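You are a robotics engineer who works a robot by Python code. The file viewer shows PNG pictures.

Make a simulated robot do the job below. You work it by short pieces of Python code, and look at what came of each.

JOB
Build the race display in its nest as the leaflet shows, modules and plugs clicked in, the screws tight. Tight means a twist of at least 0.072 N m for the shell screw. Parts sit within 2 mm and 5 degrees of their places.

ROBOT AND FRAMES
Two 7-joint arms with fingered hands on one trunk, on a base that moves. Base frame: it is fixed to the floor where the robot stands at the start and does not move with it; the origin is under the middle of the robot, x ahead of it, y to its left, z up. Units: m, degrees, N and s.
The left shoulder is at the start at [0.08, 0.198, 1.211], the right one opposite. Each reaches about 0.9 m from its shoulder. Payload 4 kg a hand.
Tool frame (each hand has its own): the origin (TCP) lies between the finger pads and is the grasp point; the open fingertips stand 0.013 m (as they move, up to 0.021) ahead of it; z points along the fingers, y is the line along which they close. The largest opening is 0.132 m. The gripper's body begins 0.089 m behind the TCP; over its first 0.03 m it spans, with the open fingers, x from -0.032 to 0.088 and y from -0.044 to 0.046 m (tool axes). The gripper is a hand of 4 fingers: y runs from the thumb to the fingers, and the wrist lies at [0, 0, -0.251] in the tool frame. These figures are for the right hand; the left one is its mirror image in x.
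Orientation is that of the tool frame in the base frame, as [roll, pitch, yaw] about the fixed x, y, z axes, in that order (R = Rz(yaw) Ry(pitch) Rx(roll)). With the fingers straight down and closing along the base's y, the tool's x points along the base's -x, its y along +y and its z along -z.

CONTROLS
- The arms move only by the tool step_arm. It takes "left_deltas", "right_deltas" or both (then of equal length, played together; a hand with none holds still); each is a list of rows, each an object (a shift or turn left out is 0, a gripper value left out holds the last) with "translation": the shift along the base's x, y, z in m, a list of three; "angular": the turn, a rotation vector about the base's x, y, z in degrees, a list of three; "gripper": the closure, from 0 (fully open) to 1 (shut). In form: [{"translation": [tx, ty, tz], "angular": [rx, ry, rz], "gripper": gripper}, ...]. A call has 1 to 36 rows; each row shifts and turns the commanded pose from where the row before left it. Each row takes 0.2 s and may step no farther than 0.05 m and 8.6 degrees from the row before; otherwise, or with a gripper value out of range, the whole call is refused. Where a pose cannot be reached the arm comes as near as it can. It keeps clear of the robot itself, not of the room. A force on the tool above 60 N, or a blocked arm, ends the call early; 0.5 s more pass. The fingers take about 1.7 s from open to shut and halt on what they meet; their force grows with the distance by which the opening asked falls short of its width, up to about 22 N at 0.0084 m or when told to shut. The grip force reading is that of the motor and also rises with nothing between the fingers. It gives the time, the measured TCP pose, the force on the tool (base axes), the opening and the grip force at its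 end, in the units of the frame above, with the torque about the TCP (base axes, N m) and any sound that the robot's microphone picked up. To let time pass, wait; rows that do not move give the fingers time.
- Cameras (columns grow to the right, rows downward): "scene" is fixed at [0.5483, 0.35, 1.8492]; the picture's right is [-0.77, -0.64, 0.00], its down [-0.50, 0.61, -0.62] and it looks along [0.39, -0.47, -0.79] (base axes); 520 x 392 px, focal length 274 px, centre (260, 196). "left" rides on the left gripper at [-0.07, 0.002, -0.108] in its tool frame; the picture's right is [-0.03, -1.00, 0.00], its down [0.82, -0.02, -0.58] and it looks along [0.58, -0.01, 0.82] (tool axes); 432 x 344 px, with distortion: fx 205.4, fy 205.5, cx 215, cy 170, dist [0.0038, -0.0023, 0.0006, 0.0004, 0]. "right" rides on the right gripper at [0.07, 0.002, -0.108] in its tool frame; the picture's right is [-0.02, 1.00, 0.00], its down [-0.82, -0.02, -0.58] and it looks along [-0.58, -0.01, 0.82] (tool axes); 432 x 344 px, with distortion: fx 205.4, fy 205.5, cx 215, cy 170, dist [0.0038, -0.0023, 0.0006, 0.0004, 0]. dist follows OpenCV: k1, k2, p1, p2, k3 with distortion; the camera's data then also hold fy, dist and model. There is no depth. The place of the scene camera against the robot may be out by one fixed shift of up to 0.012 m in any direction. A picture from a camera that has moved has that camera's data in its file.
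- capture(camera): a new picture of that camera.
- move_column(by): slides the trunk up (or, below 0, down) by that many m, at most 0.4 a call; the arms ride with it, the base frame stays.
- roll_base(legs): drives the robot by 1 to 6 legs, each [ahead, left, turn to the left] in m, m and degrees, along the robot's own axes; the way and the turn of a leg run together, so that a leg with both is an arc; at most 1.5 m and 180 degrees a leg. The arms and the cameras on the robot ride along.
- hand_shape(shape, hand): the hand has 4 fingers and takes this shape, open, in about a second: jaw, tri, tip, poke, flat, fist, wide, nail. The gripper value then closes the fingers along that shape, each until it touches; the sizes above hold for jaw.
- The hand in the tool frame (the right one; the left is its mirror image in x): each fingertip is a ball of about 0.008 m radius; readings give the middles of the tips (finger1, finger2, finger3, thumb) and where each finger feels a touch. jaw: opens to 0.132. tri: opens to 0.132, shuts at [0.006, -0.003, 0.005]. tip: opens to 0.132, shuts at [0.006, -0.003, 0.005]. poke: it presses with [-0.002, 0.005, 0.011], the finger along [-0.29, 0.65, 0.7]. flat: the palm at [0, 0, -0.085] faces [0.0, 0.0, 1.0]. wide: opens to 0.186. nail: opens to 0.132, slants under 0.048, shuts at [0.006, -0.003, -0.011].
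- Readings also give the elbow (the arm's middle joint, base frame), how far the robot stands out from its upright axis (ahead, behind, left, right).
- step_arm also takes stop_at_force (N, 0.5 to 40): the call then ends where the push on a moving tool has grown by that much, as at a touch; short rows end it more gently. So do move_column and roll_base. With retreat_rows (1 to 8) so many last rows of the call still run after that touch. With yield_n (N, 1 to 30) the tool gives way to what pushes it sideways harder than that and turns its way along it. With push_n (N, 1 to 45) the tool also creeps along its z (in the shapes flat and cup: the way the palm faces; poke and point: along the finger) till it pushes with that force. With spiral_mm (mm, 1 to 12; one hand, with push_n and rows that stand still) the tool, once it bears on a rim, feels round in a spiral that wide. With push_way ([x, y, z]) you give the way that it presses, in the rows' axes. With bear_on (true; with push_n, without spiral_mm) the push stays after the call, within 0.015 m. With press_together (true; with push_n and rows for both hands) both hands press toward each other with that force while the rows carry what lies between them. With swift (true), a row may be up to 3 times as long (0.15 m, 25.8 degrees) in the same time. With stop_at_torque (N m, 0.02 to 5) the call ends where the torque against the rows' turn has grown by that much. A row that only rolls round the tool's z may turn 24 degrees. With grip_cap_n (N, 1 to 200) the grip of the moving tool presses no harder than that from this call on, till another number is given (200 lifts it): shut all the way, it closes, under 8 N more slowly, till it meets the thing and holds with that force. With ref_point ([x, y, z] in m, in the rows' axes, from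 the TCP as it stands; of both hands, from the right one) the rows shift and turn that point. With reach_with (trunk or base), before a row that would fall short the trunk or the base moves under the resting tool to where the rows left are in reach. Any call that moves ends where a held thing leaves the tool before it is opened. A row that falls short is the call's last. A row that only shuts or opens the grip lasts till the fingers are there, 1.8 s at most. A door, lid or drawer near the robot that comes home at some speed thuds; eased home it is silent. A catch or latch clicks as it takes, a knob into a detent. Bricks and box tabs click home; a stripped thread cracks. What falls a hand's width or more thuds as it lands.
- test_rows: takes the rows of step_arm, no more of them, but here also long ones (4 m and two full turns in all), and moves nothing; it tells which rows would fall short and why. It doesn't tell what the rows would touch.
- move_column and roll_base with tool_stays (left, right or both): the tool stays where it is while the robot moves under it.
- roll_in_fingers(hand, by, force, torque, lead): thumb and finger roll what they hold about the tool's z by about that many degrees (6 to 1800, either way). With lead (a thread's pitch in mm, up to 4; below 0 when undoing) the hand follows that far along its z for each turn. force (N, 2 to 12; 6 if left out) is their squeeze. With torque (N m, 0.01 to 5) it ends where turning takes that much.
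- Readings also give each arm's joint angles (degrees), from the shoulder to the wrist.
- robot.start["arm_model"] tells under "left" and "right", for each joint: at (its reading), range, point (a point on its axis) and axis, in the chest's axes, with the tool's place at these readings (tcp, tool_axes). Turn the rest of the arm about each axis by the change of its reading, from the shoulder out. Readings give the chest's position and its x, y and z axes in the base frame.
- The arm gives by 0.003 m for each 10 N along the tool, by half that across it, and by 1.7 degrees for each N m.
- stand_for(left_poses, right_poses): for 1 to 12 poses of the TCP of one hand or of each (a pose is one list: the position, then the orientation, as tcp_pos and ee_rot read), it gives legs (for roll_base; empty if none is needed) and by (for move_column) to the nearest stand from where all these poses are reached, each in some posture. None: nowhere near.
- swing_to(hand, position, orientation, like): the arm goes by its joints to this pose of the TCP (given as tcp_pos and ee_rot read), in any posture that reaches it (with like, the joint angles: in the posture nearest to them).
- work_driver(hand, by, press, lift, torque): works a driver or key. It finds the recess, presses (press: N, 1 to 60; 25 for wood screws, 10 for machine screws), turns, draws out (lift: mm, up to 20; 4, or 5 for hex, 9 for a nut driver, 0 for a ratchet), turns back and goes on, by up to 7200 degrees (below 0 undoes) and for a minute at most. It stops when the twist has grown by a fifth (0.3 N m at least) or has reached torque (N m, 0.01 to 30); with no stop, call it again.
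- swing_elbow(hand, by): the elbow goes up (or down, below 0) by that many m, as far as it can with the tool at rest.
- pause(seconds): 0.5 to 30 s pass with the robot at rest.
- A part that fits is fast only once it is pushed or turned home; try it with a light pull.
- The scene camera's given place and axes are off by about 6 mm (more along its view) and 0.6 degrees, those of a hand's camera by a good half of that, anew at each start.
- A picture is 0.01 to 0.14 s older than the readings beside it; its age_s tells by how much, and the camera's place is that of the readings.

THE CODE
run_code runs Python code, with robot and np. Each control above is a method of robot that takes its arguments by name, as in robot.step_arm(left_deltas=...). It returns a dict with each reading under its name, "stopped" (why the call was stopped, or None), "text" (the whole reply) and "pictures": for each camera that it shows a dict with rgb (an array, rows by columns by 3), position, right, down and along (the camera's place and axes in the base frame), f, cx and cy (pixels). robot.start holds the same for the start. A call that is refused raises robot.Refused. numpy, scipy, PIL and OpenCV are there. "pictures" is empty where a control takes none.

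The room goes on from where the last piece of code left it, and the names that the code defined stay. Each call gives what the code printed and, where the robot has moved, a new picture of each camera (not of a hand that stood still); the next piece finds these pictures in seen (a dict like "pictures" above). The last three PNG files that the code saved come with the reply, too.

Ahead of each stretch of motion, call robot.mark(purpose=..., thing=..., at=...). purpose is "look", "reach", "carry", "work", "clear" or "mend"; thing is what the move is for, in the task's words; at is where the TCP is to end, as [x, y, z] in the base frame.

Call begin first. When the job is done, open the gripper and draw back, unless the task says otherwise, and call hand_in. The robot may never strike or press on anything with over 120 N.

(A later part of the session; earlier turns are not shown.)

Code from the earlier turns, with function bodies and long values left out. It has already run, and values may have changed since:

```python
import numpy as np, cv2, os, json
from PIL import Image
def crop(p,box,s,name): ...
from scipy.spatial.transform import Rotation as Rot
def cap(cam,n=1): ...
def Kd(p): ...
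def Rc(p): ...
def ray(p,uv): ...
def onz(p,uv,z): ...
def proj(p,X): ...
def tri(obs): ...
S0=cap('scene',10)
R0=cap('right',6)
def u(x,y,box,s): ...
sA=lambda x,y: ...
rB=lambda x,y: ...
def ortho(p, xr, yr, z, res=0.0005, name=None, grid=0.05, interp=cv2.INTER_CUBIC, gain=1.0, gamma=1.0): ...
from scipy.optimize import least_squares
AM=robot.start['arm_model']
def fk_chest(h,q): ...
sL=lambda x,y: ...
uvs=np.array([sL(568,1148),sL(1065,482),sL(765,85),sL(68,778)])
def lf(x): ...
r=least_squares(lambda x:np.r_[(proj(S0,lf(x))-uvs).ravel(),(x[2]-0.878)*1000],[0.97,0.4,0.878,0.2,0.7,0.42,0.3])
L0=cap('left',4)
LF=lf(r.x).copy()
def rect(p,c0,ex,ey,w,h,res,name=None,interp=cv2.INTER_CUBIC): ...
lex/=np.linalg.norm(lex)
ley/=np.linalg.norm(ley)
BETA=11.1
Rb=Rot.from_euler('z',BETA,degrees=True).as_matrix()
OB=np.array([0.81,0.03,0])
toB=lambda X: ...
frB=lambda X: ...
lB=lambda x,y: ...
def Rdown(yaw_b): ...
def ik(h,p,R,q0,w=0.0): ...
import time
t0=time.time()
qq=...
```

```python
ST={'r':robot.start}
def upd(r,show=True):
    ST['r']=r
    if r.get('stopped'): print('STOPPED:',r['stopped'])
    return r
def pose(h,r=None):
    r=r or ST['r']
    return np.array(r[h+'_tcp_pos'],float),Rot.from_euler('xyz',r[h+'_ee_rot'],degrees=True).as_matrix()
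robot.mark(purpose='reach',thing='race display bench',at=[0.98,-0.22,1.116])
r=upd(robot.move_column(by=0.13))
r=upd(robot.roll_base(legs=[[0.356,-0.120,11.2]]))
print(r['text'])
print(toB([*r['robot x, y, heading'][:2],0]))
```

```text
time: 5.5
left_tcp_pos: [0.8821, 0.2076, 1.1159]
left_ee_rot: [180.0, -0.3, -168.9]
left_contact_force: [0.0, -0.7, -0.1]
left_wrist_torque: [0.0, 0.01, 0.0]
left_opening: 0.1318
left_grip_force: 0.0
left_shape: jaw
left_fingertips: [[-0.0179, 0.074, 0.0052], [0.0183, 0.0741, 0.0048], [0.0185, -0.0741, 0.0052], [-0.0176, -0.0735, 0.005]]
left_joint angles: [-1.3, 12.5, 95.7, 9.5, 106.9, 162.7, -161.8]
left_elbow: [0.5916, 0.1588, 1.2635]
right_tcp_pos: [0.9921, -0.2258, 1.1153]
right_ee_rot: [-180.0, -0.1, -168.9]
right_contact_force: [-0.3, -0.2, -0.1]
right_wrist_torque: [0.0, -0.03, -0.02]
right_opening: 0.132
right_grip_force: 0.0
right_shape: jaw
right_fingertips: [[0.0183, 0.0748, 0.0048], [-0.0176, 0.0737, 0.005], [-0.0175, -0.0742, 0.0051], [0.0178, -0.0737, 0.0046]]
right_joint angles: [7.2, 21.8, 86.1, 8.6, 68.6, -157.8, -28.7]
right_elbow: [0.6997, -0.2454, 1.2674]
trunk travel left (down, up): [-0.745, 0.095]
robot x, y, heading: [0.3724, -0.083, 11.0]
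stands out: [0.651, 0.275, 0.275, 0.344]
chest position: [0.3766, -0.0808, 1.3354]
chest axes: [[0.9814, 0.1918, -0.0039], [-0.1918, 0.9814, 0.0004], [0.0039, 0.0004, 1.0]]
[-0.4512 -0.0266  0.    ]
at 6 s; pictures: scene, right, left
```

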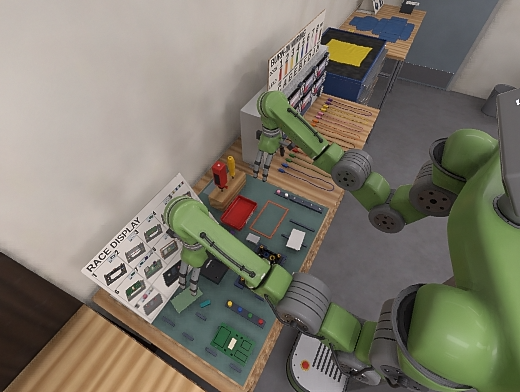

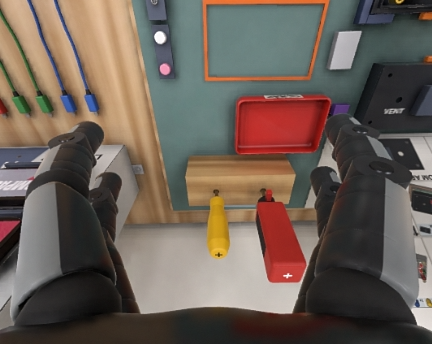

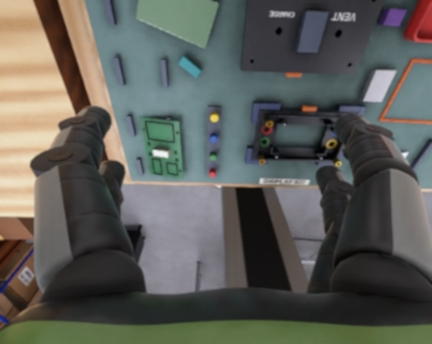

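```python
PICS={}
def snap(name,h,n=5):
    p=cap(h,n); 
    if h!='scene':
        p['tcp'],p['R']=pose(h); p['hand']=h
    PICS[name]=p; return p
R1=snap('R1','right'); L1=snap('L1','left'); S1=snap('S1','scene')
def show(p,box=None,s=3,name='a.png',rot=0,gamma=1.0):
    a=p.get('rgbf',p['rgb']).astype(np.float32)
    if box is None: box=(0,0,a.shape[1],a.shape[0])
    a=a[box[1]:box[3],box[0]:box[2]]
    a=cv2.resize(a,None,fx=s,fy=s,interpolation=cv2.INTER_CUBIC)
    a=(np.clip(a/255,0,1)**gamma*255).astype(np.uint8)
    if rot: a=np.rot90(a,rot)
    Image.fromarray(np.ascontiguousarray(a)).save(name)
show(R1,None,3.2,'a.png',2); show(L1,None,3.2,'b.png')
```

```text
at 6 s; pictures: a.png, b.png
```

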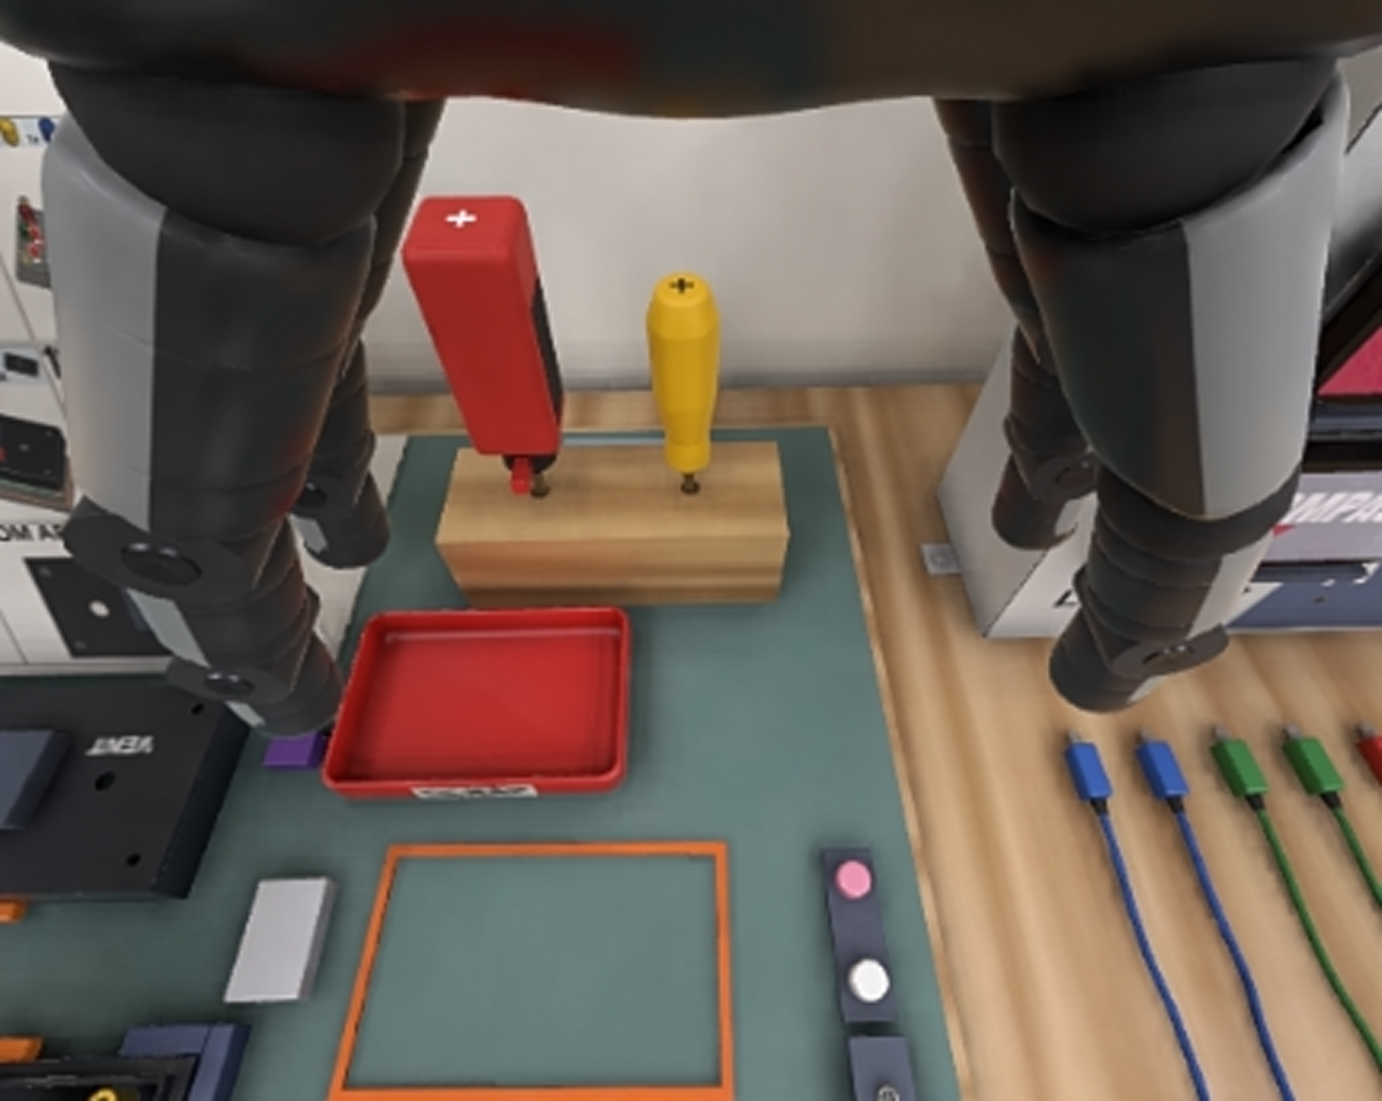

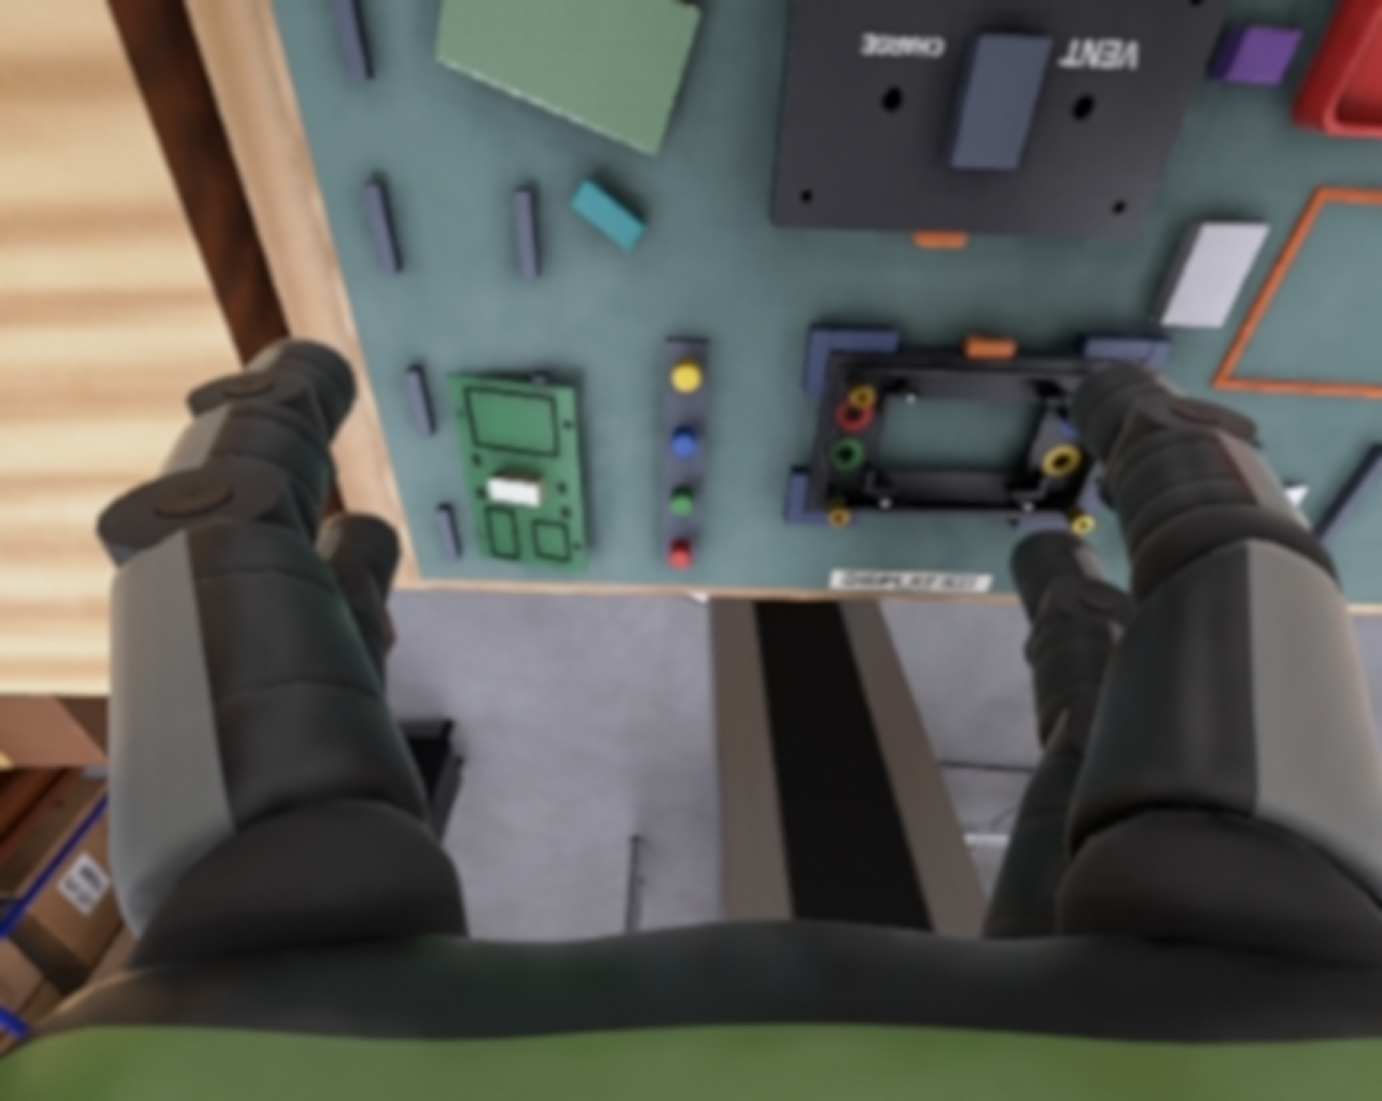

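```python
from scipy.spatial.transform import Slerp
from scipy.ndimage import gaussian_filter1d
def path(h,wps,start=None,vmax=0.035,wmax=7.5,n=None,smooth=0.02,ease=True):
    """wps: list of (p,R,grip). returns absolute samples"""
    p0,R0_=start if start is not None else pose(h)
    P=[np.array(p0,float)];Rs=[R0_];G=[None]
    for w in wps:
        P.append(np.array(w[0],float)); Rs.append(Rs[-1] if w[1] is None else w[1]); G.append(w[2] if len(w)>2 else None)
    rr=Rot.from_matrix(np.array(Rs))
    d=[max(np.linalg.norm(P[i+1]-P[i])/vmax,np.degrees((rr[i+1]*rr[i].inv()).magnitude())/wmax,1e-3) for i in range(len(P)-1)]
    s=np.r_[0,np.cumsum(d)]; T=s[-1]
    ss=np.linspace(0,T,2001); PP=np.array([np.interp(ss,s,[p[k] for p in P]) for k in range(3)]).T
    if smooth and len(P)>2:
        sg=min(smooth/vmax/2/T*2000,400); m=2000
        ext=np.r_[2*PP[0]-PP[m:0:-1],PP,2*PP[-1]-PP[-2:-m-2:-1]]
        PP=gaussian_filter1d(ext,sg,axis=0)[m:-m]
    if n is None: n=int(np.ceil(T+(1.5 if ease and T>1.2 else 0)-1e-6)); n=max(n,1)
    if ease and n>=3:
        w=np.ones(n); k=min(2,n//2) if n>4 else 1
        for i in range(k): w[i]=w[-1-i]=(i+1)/(k+1)
    else: w=np.ones(n)
    t=np.cumsum(w)/w.sum()*T; t=np.minimum(t,T)
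    sl=Slerp(s,rr); out=[]
    for ti in t:
        seg=min(np.searchsorted(s,ti-1e-9),len(P)-1); g=None
        for j in range(1,max(seg,1)+1):
            if G[j] is not None: g=G[j]
        out.append((np.array([np.interp(ti,ss,PP[:,k]) for k in range(3)]),sl(ti).as_matrix(),g))
    return (np.array(p0,float),R0_),out
def torows(pp):
    (p,R),out=pp; rows=[]
    for q,Q,g in out:
        d={'translation':[float(x) for x in q-p],'angular':[float(x) for x in Rot.from_matrix(Q@R.T).as_rotvec(degrees=True)]}
        if g is not None: d['gripper']=float(g)
        rows.append(d); p,R=q,Q
    return rows
def mk(left=None,right=None,**k):
    W={h:w for h,w in(('left',left),('right',right)) if w}
    n=k.pop('n',None) or max(len(path(h,w,**k)[1]) for h,w in W.items())
    while True:
        rows={h+'_deltas':torows(path(h,w,n=n,**k)) for h,w in W.items()}
        if all(np.linalg.norm(d['translation'])<0.0495 and np.linalg.norm(d['angular'])<8.5 for rr in rows.values() for d in rr): return rows
        n+=1
def brief(h,r=None):
    r=r or ST['r']; p,R=pose(h,r)
    e=Rot.from_matrix(Rb.T@R@(Rb.T@Rdown(0)).T).as_euler('zxy',degrees=True)
    print(h,'B',toB(p),'yaw,tx,ty',np.round(e,1),'F',r[h+'_contact_force'],'T',r[h+'_wrist_torque'],'open',r[h+'_opening'],'grip',r[h+'_grip_force'],'q',r[h+'_joint angles'])
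def step(rows,**k):
    r=upd(robot.step_arm(**rows,**k))
    for key in rows: brief(key.split('_')[0])
    known=('time','left_','right_','trunk','robot x','stands','chest')
    for l in r['text'].split('\n'):
        if not l.startswith(known) or 'touch' in l or 'mean' in l: print('  >',l)
    return r
def Rlook(yaw,pitch):  # fingers down, then pitched away from the camera's side by pitch, then yawed (bench)
    return Rot.from_euler('z',BETA+yaw,degrees=True).as_matrix()@Rot.from_euler('y',-pitch,degrees=True).as_matrix()@Rot.from_euler('xyz',[180,0,180],degrees=True).as_matrix()
def tcp_for_cam(h,cB,R): return frB(cB)-R@np.array([0.07 if h=='right' else -0.07,0.002,-0.108])
Rl=Rlook(0,26); pl=tcp_for_cam('right',[0.135,0.03,1.10],Rl); print(toB(pl),Rl[:,2])
rows=mk(left=[(frB([0.03,0.37,1.07]),Rdown(90))],right=[(frB([0.17,-0.12,1.10]),Rlook(0,12)),(pl,Rl)])
print(len(rows['left_deltas'])); print(robot.test_rows(**rows)['text'])
```

```text
[0.2453 0.028  1.0336] [ 0.4302  0.0844 -0.8988]
14
left hand would fall short: row 2, 3, 4, 5, 6, 8 (row 2: joint 3, 6 at its end (1 is at the shoulder); short by 0.006 m and 2.0 degrees; another posture of the arm reaches the last pose; with reach_with the robot looks for a place from which the rows are in reach)
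left fingertips at the last pose, as now bent (base frame): [[0.689, 0.402, 1.066], [0.696, 0.367, 1.066], [0.842, 0.395, 1.066], [0.835, 0.43, 1.066]]
right fingertips at the last pose, as now bent (base frame): [[1.015, 0.174, 1.023], [1.047, 0.18, 1.039], [1.075, 0.035, 1.039], [1.044, 0.028, 1.023]]
at 6 s; pictures: scene
```

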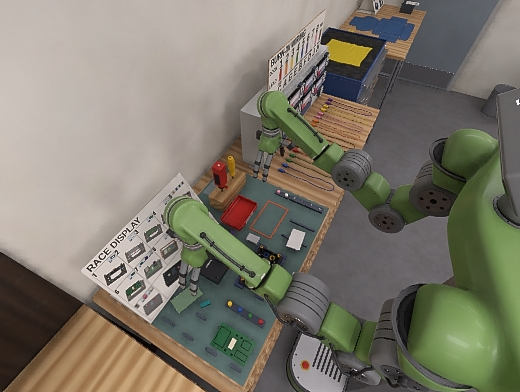

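```python
rows=mk(left=[(frB([0.09,0.22,1.06]),Rdown(25)),(frB([0.03,0.37,1.03]),Rdown(90))],right=[(frB([0.17,-0.12,1.10]),Rlook(0,12)),(pl,Rl)])
t=robot.test_rows(**rows)['text']; print(t)
if 'fall short' not in t:
    robot.mark(purpose='look',thing='leaflet',at=list(map(float,pl)))
    r=step(rows)
    R2=snap('R2','right',8); L2=snap('L2','left')
    rect(R2,LF[0],lex,ley,(0.15,0.43),(-0.01,0.31),0.0002,'a.png')
```

```text
every row is in reach
left fingertips at the last pose, as now bent (base frame): [[0.69, 0.403, 1.026], [0.697, 0.367, 1.026], [0.842, 0.396, 1.026], [0.835, 0.431, 1.026]]
right fingertips at the last pose, as now bent (base frame): [[1.015, 0.174, 1.023], [1.047, 0.18, 1.039], [1.075, 0.035, 1.039], [1.044, 0.028, 1.023]]
left B [0.0292 0.3708 1.0304] yaw,tx,ty [90.   0.3  0.2] F [0.9, -0.3, -0.1] T [0.02, -0.01, 0.0] open 0.1318 grip 0.0 q [26.4, -5.7, 86.6, 36.5, 108.4, 160.7, -97.8]
right B [0.2431 0.0294 1.0363] yaw,tx,ty [  0.2  -0.  -26.1] F [0.2, -0.2, -0.6] T [0.01, 0.01, -0.01] open 0.132 grip 0.0 q [-26.6, 32.1, 46.5, 31.1, 21.2, -103.9, -32.6]
  > left joints allow a turn about the tool's z of: [80.0, -270.0]
  > right joints allow a turn about the tool's z of: [200.0, -140.0]
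at 9 s; pictures: scene, right, left, a.png
```

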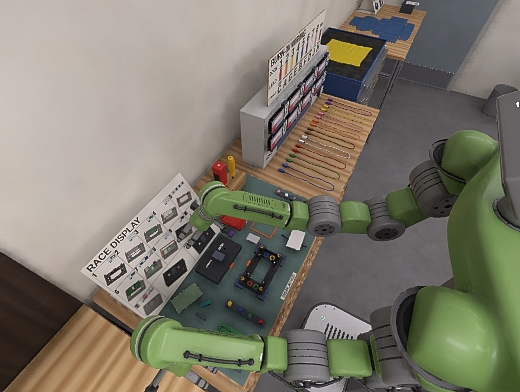

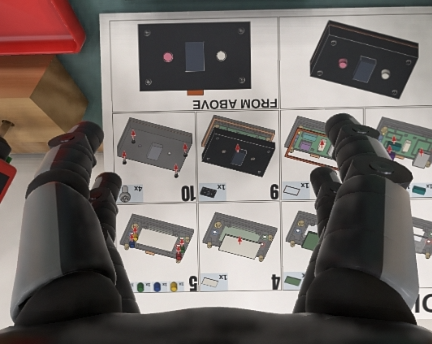

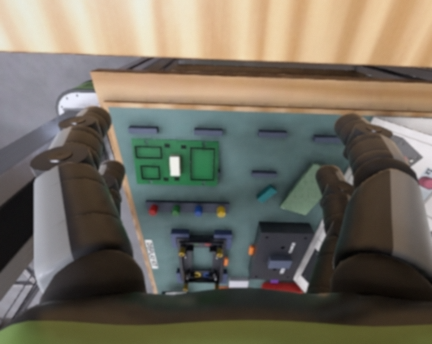

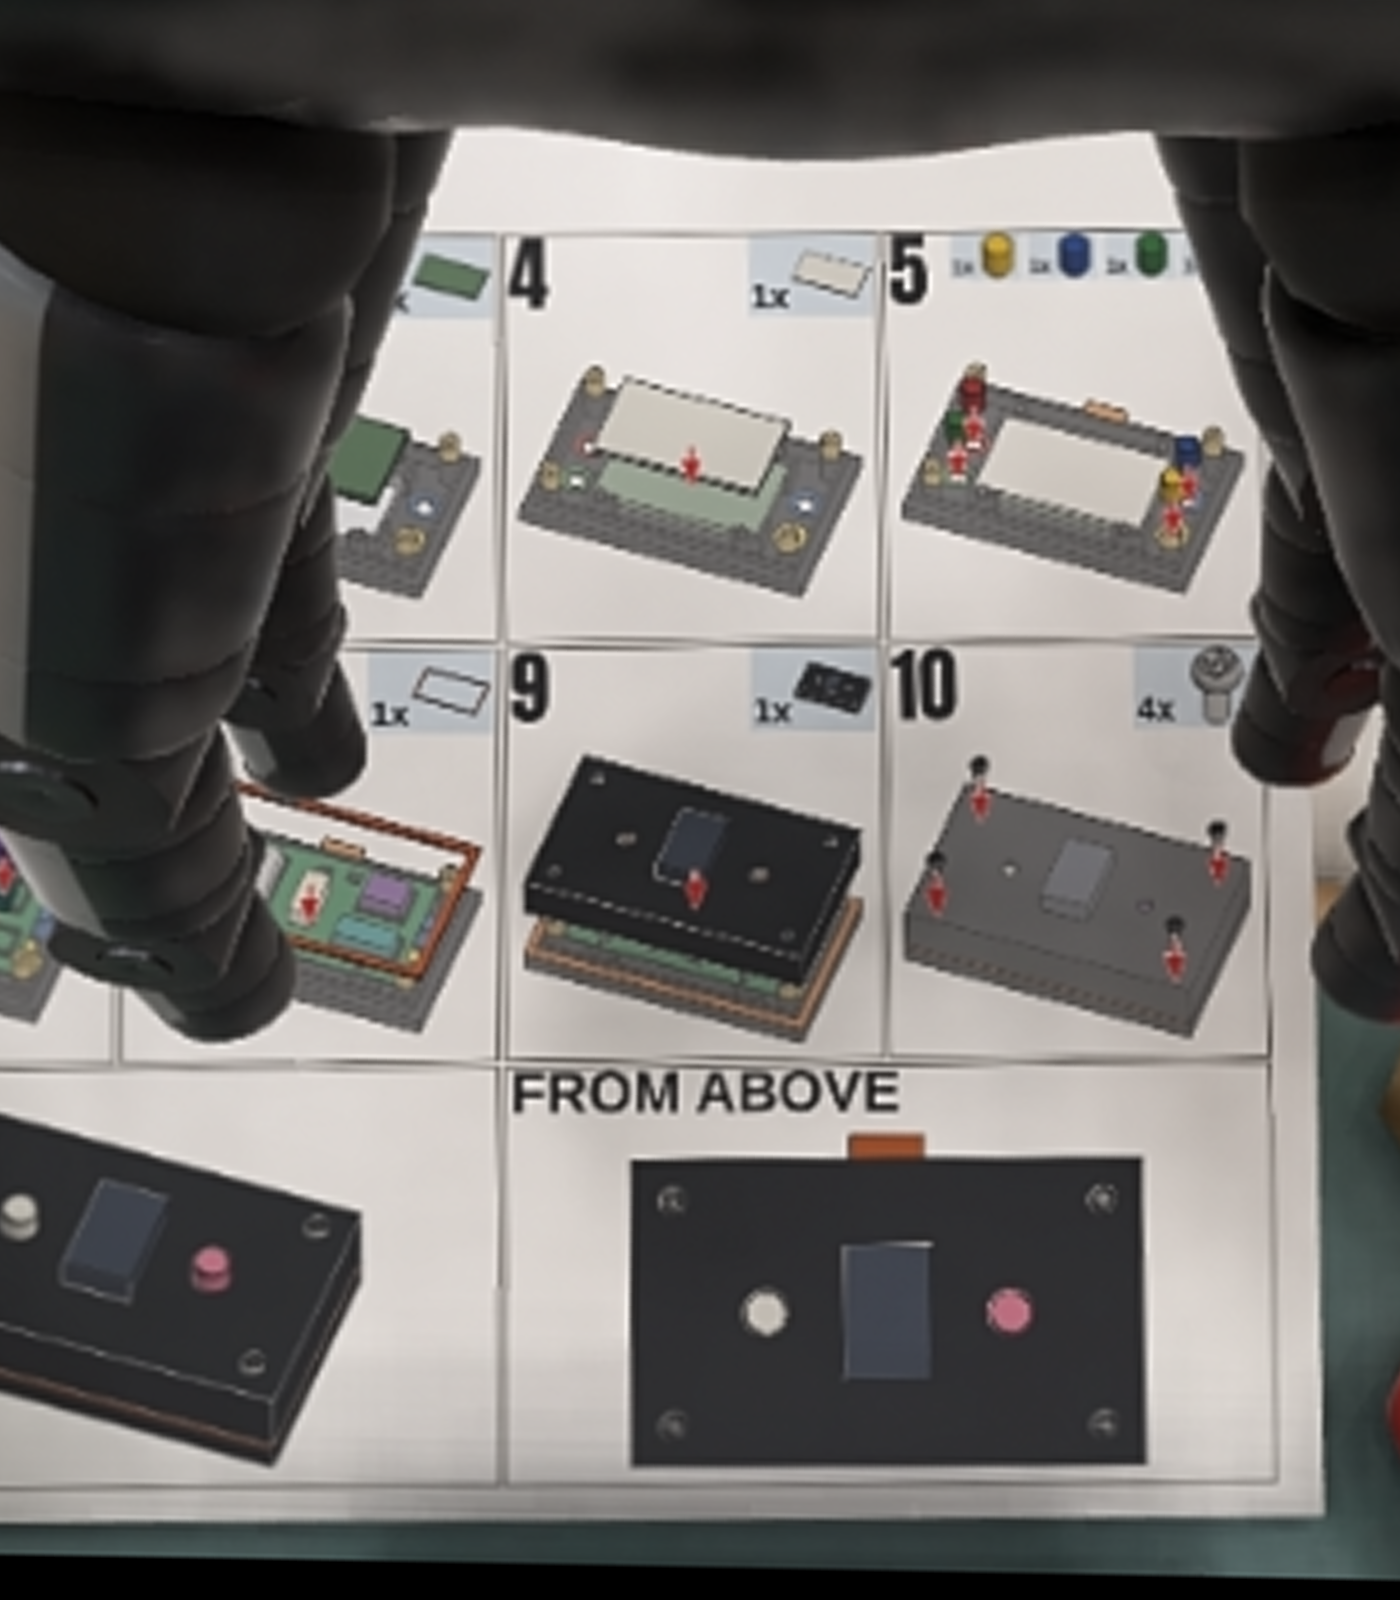

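```python
Rl2=Rlook(14,28); pl2=tcp_for_cam('right',[0.105,0.155,1.105],Rl2); print(toB(pl2))
rows=mk(right=[(pl2,Rl2)])
t=robot.test_rows(**rows)['text']; print(t)
if 'fall short' not in t:
    robot.mark(purpose='look',thing='leaflet',at=list(map(float,pl2)))
    r=step(rows)
    R3=snap('R3','right',8)
    rect(R3,LF[0],lex,ley,(-0.01,0.29),(-0.01,0.29),0.0002,'a.png')
```

```text
[0.2147 0.1803 1.0425]
every row is in reach
right fingertips at the last pose, as now bent (base frame): [[0.943, 0.308, 1.029], [0.972, 0.321, 1.046], [1.034, 0.187, 1.046], [1.005, 0.174, 1.029]]
right B [0.2145 0.1784 1.0416] yaw,tx,ty [ 12.2   6.2 -27.3] F [0.1, -0.6, -0.5] T [0.01, 0.0, 0.0] open 0.132 grip 0.1 q [-38.6, 46.5, 33.6, 24.0, 16.5, -94.0, -37.2]
  > right joints allow a turn about the tool's z of: [210.0, -130.0]
at 11 s; pictures: scene, right, a.png
```

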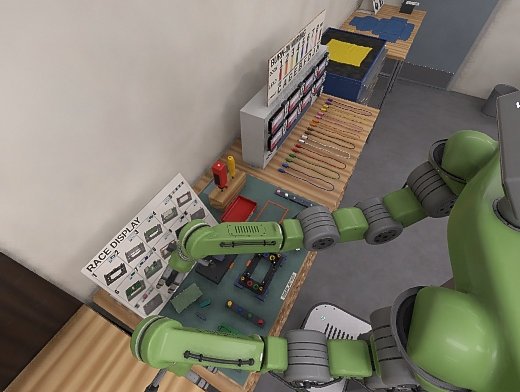

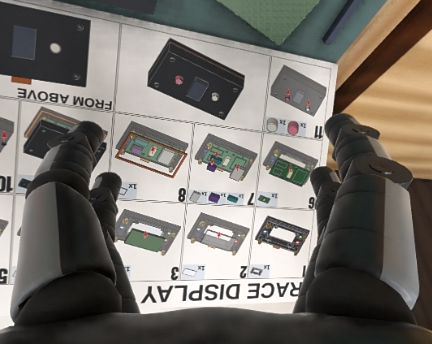

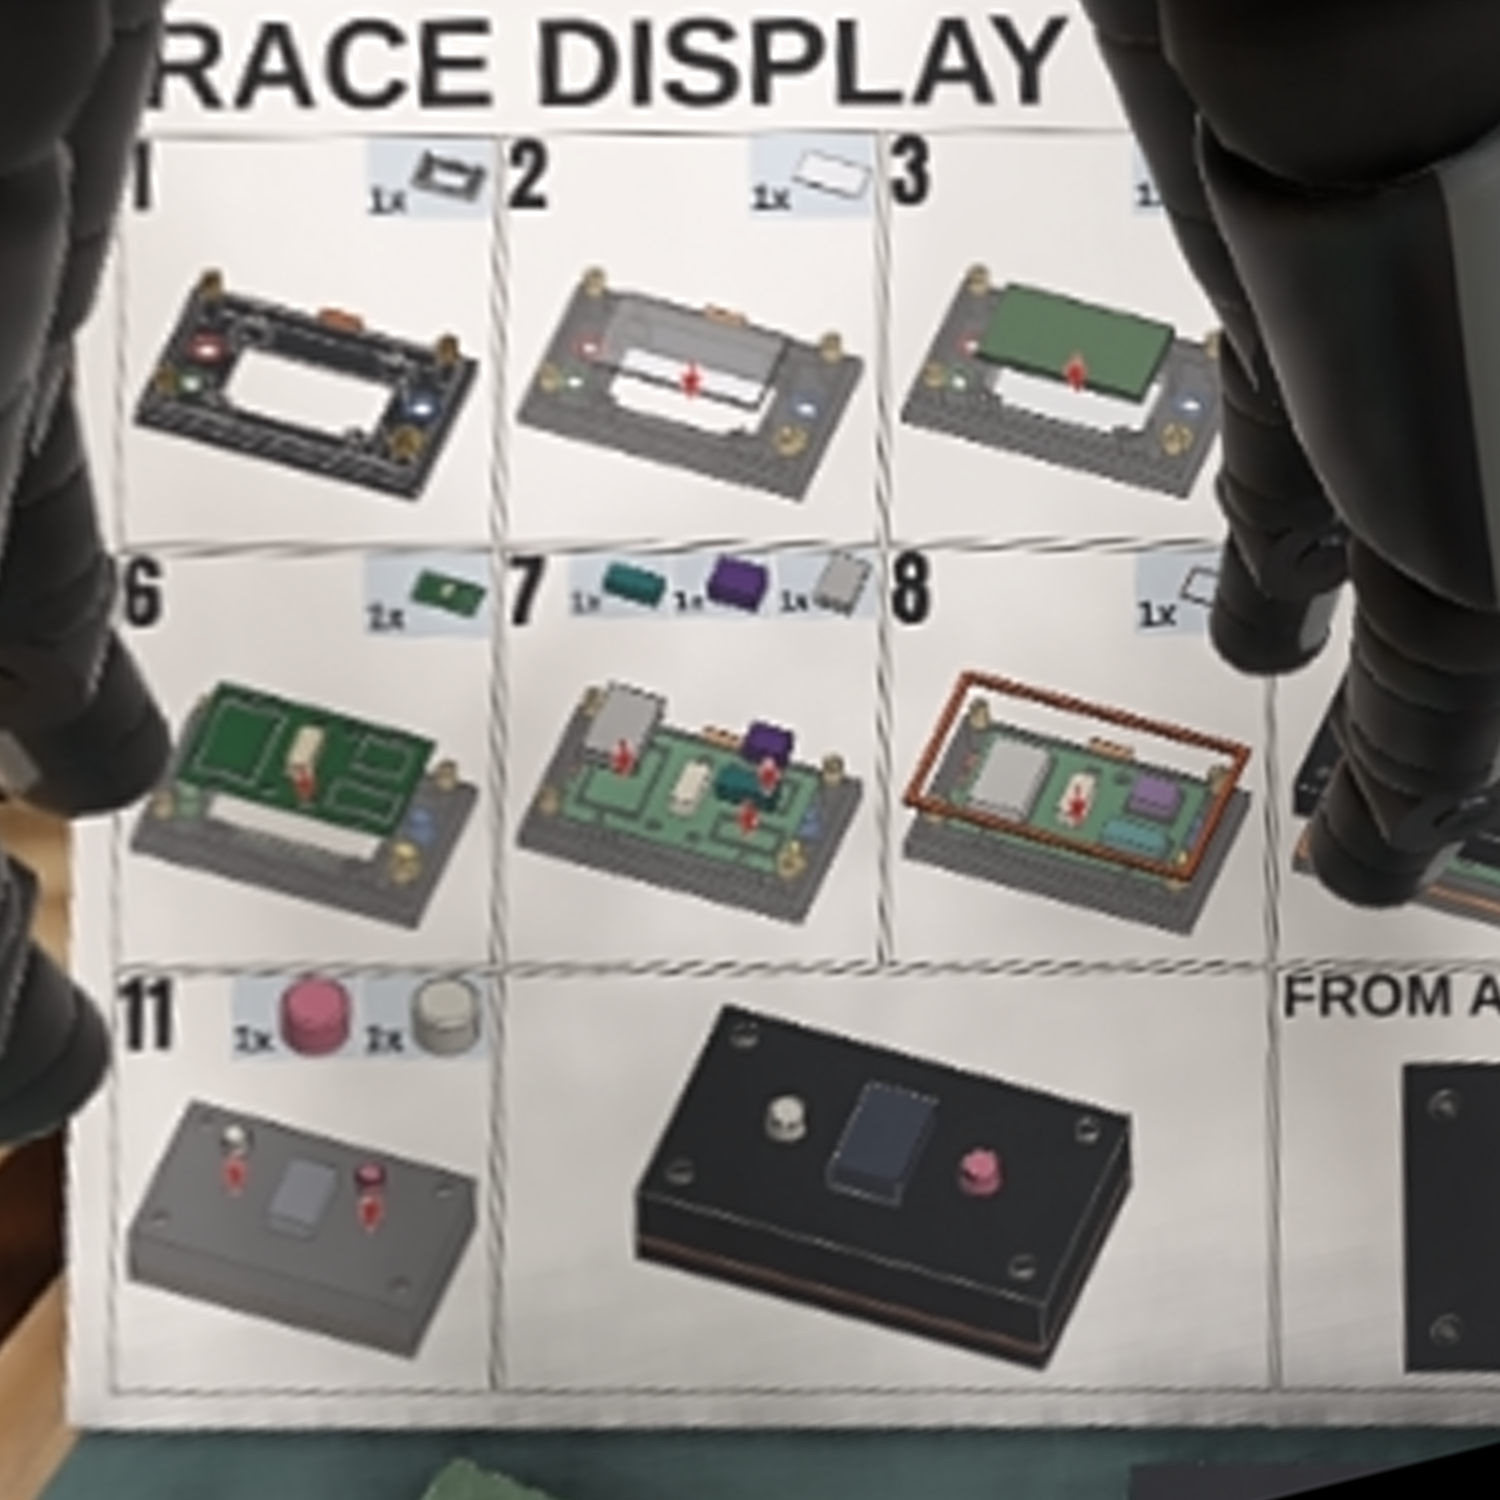

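```python
def orthoB(p,ur,vr,z,res=0.0005,name=None,grid=0.02,gamma=1.0,gain=1.0):
    us=np.arange(ur[1],ur[0],-res); vs=np.arange(vr[1],vr[0],-res)
    U,V=np.meshgrid(us,vs,indexing='ij'); P=frB(np.c_[U.ravel(),V.ravel(),np.full(U.size,z)])
    uv=proj(p,P).reshape(U.shape+(2,)).astype(np.float32)
    bad=((P-p['position'])@Rc(p)[2]<0.01).reshape(U.shape); uv[bad]=-10
    im=cv2.remap(p.get('rgbf',p['rgb']).astype(np.float32),uv[...,0],uv[...,1],cv2.INTER_CUBIC)
    im=(np.clip(im*gain/255,0,1)**gamma*255).astype(np.uint8).copy()
    if grid:
        for x in np.arange(np.ceil(ur[0]/grid)*grid,ur[1],grid):
            r=int(round((ur[1]-x)/res)); cv2.line(im,(0,r),(10,r),(255,255,0),1); cv2.putText(im,'%d'%round(x*1000),(12,r+4),0,0.45,(255,255,0),1)
            for y in np.arange(np.ceil(vr[0]/grid)*grid,vr[1],grid):
                c=int(round((vr[1]-y)/res)); cv2.drawMarker(im,(c,r),(255,255,0),cv2.MARKER_CROSS,5,1)
        for y in np.arange(np.ceil(vr[0]/grid)*grid,vr[1],grid):
            c=int(round((vr[1]-y)/res)); cv2.line(im,(c,0),(c,10),(255,255,0),1); cv2.putText(im,'%d'%round(y*1000),(c-14,24),0,0.45,(255,255,0),1)
    if name: Image.fromarray(im).save(name)
    return im
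a=orthoB(S0,(0.2,0.52),(-0.5,-0.05),0.875,0.0004); b=orthoB(R1,(0.2,0.52),(-0.5,-0.05),0.875,0.0004)
Image.fromarray(np.r_[a,b]).save('a.png')
orthoB(L2,(-0.15,0.3),(-0.1,0.4),0.877,0.0004,'b.png')
```

```text
at 11 s; pictures: a.png, b.png
```

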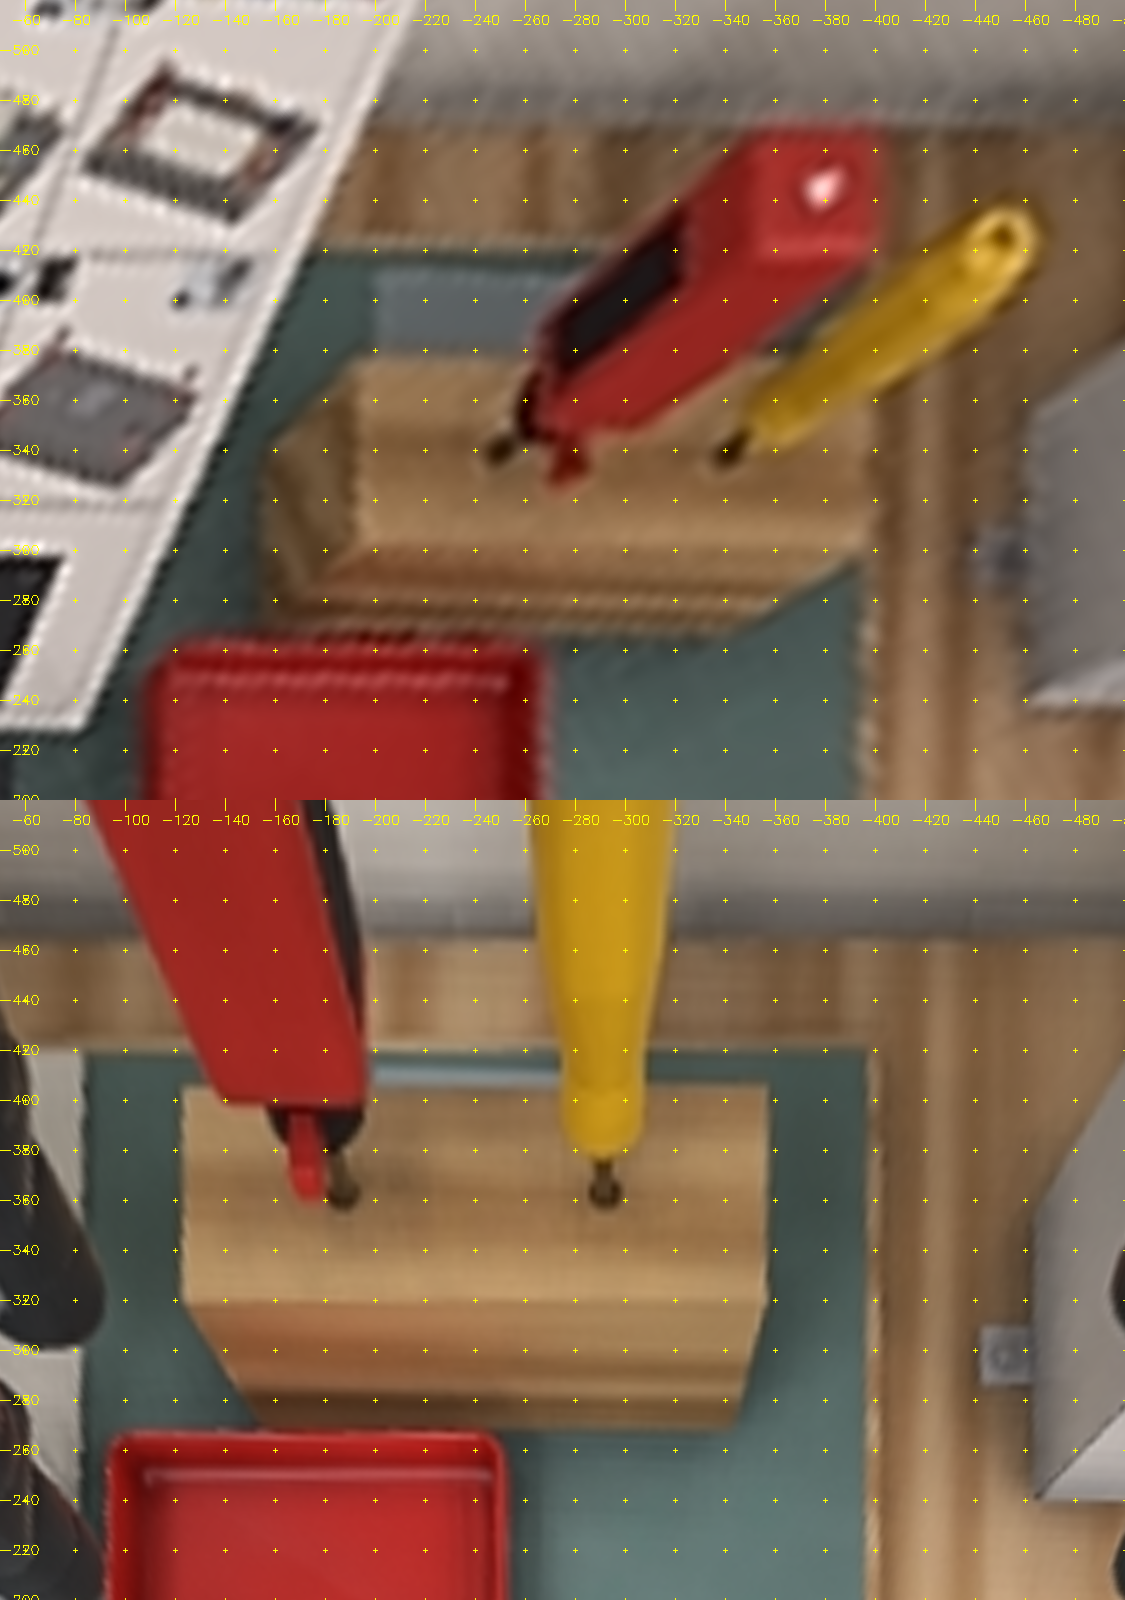

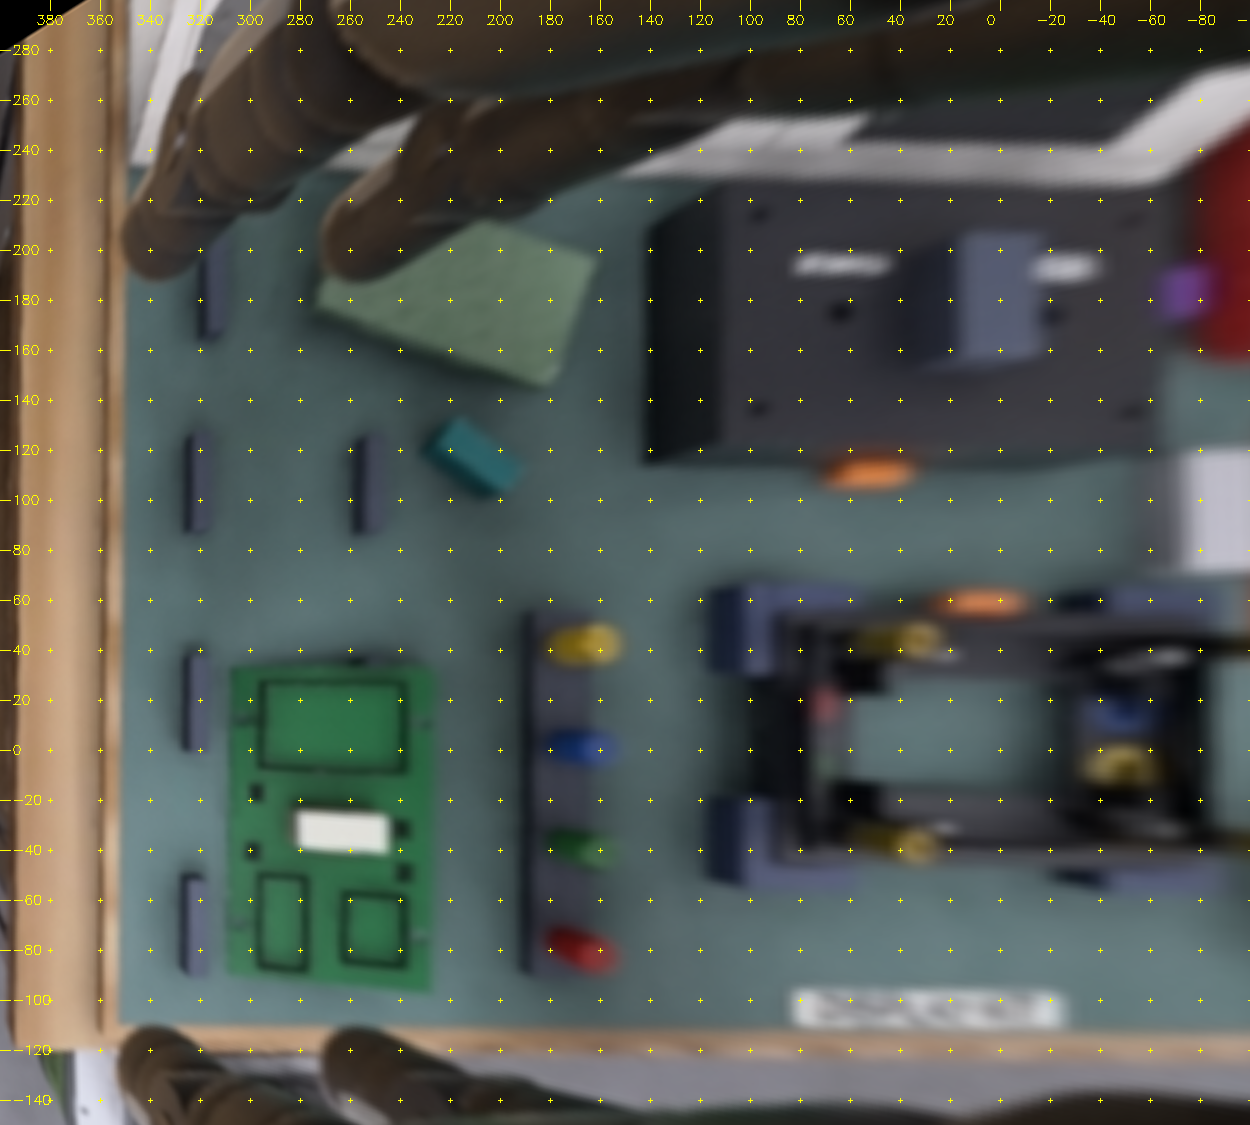

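```python
show(S0,(335,165,435,265),9,'a.png'); show(S1,(235,80,335,190),9,'b.png'); show(S0,(262,295,362,392),9,'c.png')
def P6(pB,R): return [float(x) for x in np.r_[frB(pB),Rot.from_matrix(R).as_euler('xyz',degrees=True)]]
for ps in ([P6([0.387,-0.243,0.88],Rdown(180))],[P6([0.305,-0.21,1.06],Rdown(0)),P6([0.305,-0.21,1.13],Rdown(0))]):
    r=robot.stand_for(right_poses=ps); print(r['text'])
```

```text
legs: None
by: None
legs: [[0.0, -0.075, 0.0], [0.0, 0.0, 60.0]]
by: 0.0
at 11 s; pictures: scene, a.png, b.png, c.png
```

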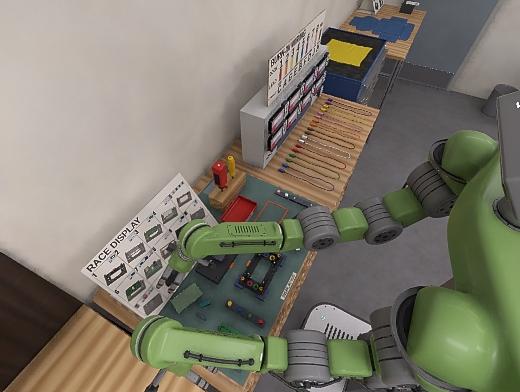

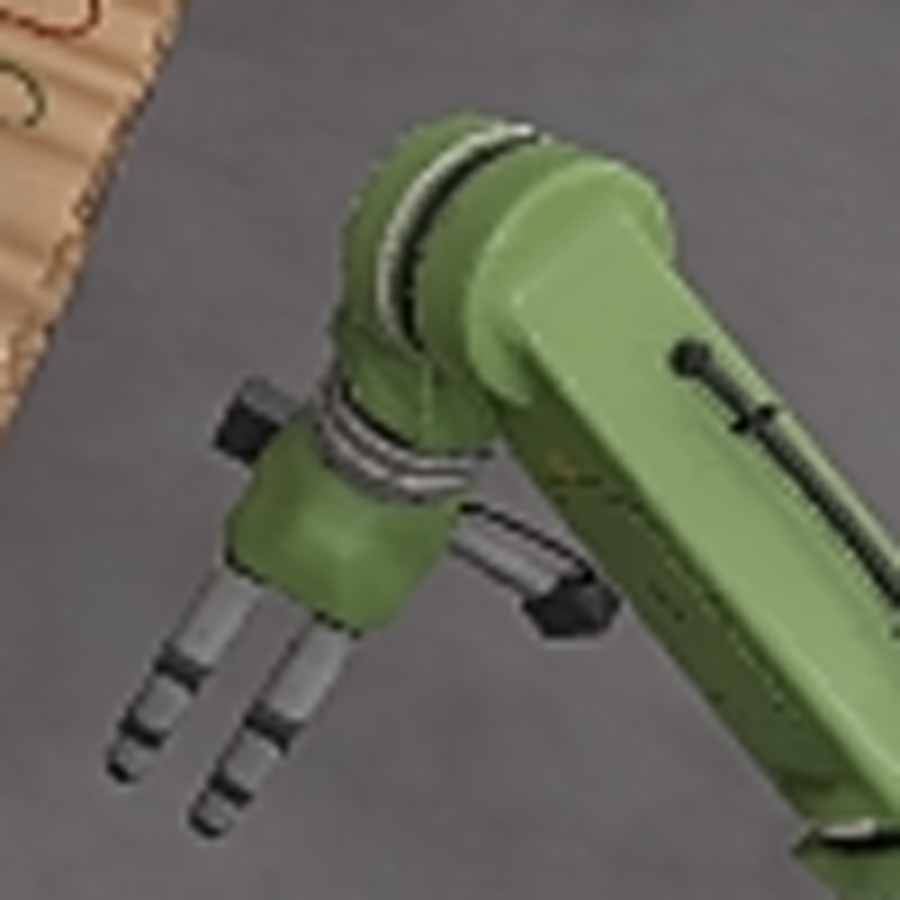

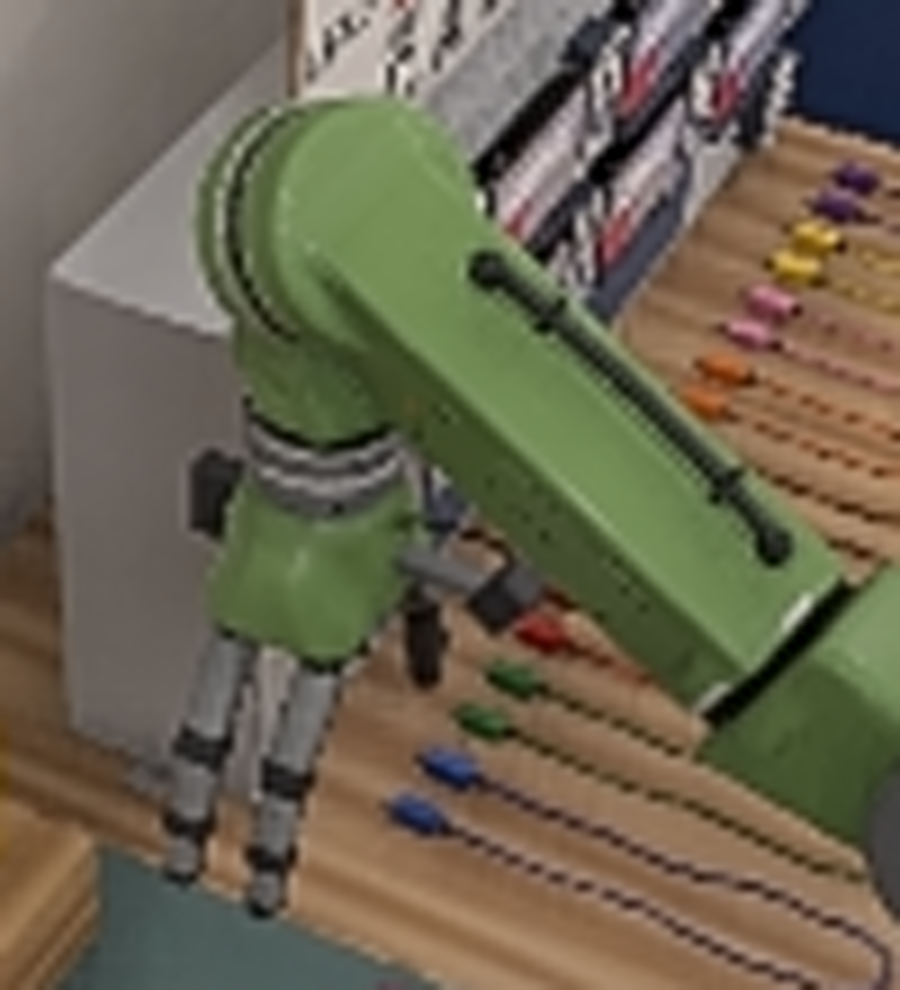

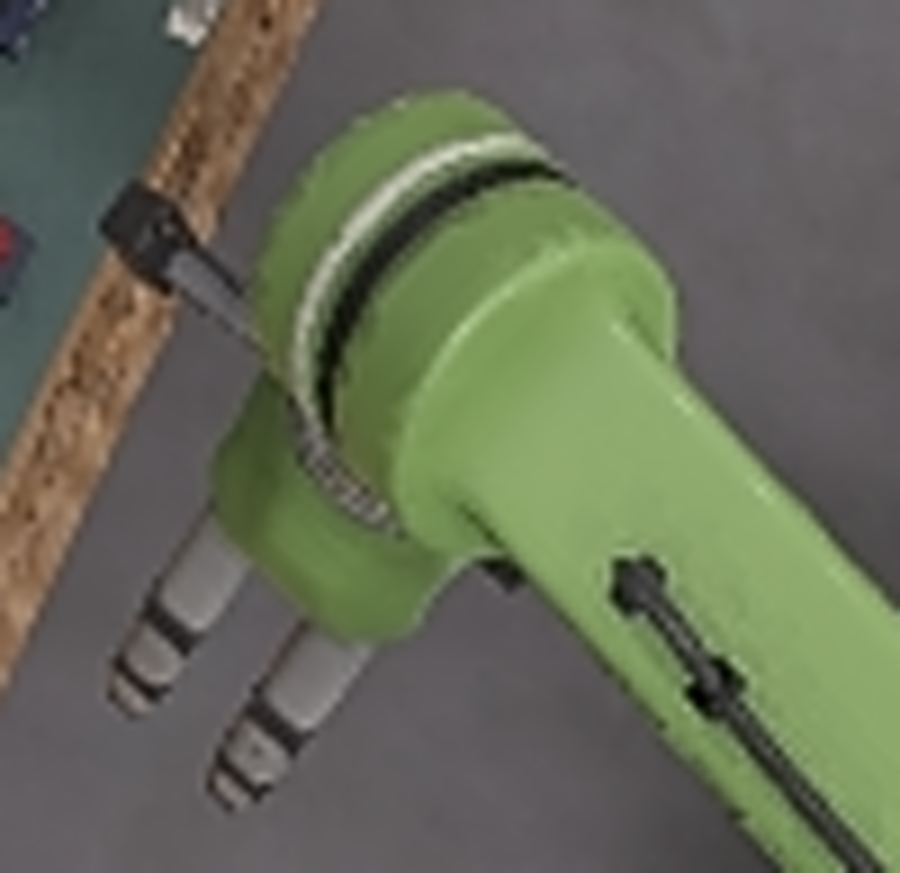

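```python
def go(h,wps,test=True,purpose=None,thing=None,kw={},**k):
    rows=mk(**{h:wps},**k)
    if test:
        t=robot.test_rows(**rows)['text']
        if 'fall short' in t: print(t); raise RuntimeError('short')
    if purpose: robot.mark(purpose=purpose,thing=thing,at=[float(x) for x in wps[-1][0]])
    return step(rows,**kw)
r=go('right',[(frB([0.085,0.125,0.99]),Rdown(12))],purpose='look',thing='LCD and nest')
R4=snap('R4','right',8)
r=go('right',[(frB([0.0,0.005,0.965]),Rdown(0))],purpose='look',thing='front shell in the nest')
R5=snap('R5','right',10); L3=snap('L3','left'); S2=snap('S2','scene')
show(R4,None,3.2,'a.png',2); show(R5,None,3.5,'b.png',2,gamma=0.6)
```

```text
right B [0.0848 0.1244 0.9888] yaw,tx,ty [12.   0.3 -0. ] F [0.2, 0.1, -0.3] T [-0.02, -0.02, -0.03] open 0.132 grip 0.1 q [-37.2, 33.6, 54.9, 11.3, 43.1, -123.5, -22.0]
  > right joints allow a turn about the tool's z of: [190.0, -160.0]
right B [-0.0017  0.0049  0.9673] yaw,tx,ty [0.3 0.1 0. ] F [-0.3, -0.1, 0.0] T [0.01, 0.02, 0.02] open 0.132 grip 0.0 q [-31.7, -15.3, 96.6, 22.4, 47.3, -130.3, -11.4]
  > right joints allow a turn about the tool's z of: [180.0, -180.0]
at 15 s; pictures: scene, right, a.png, b.png
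```

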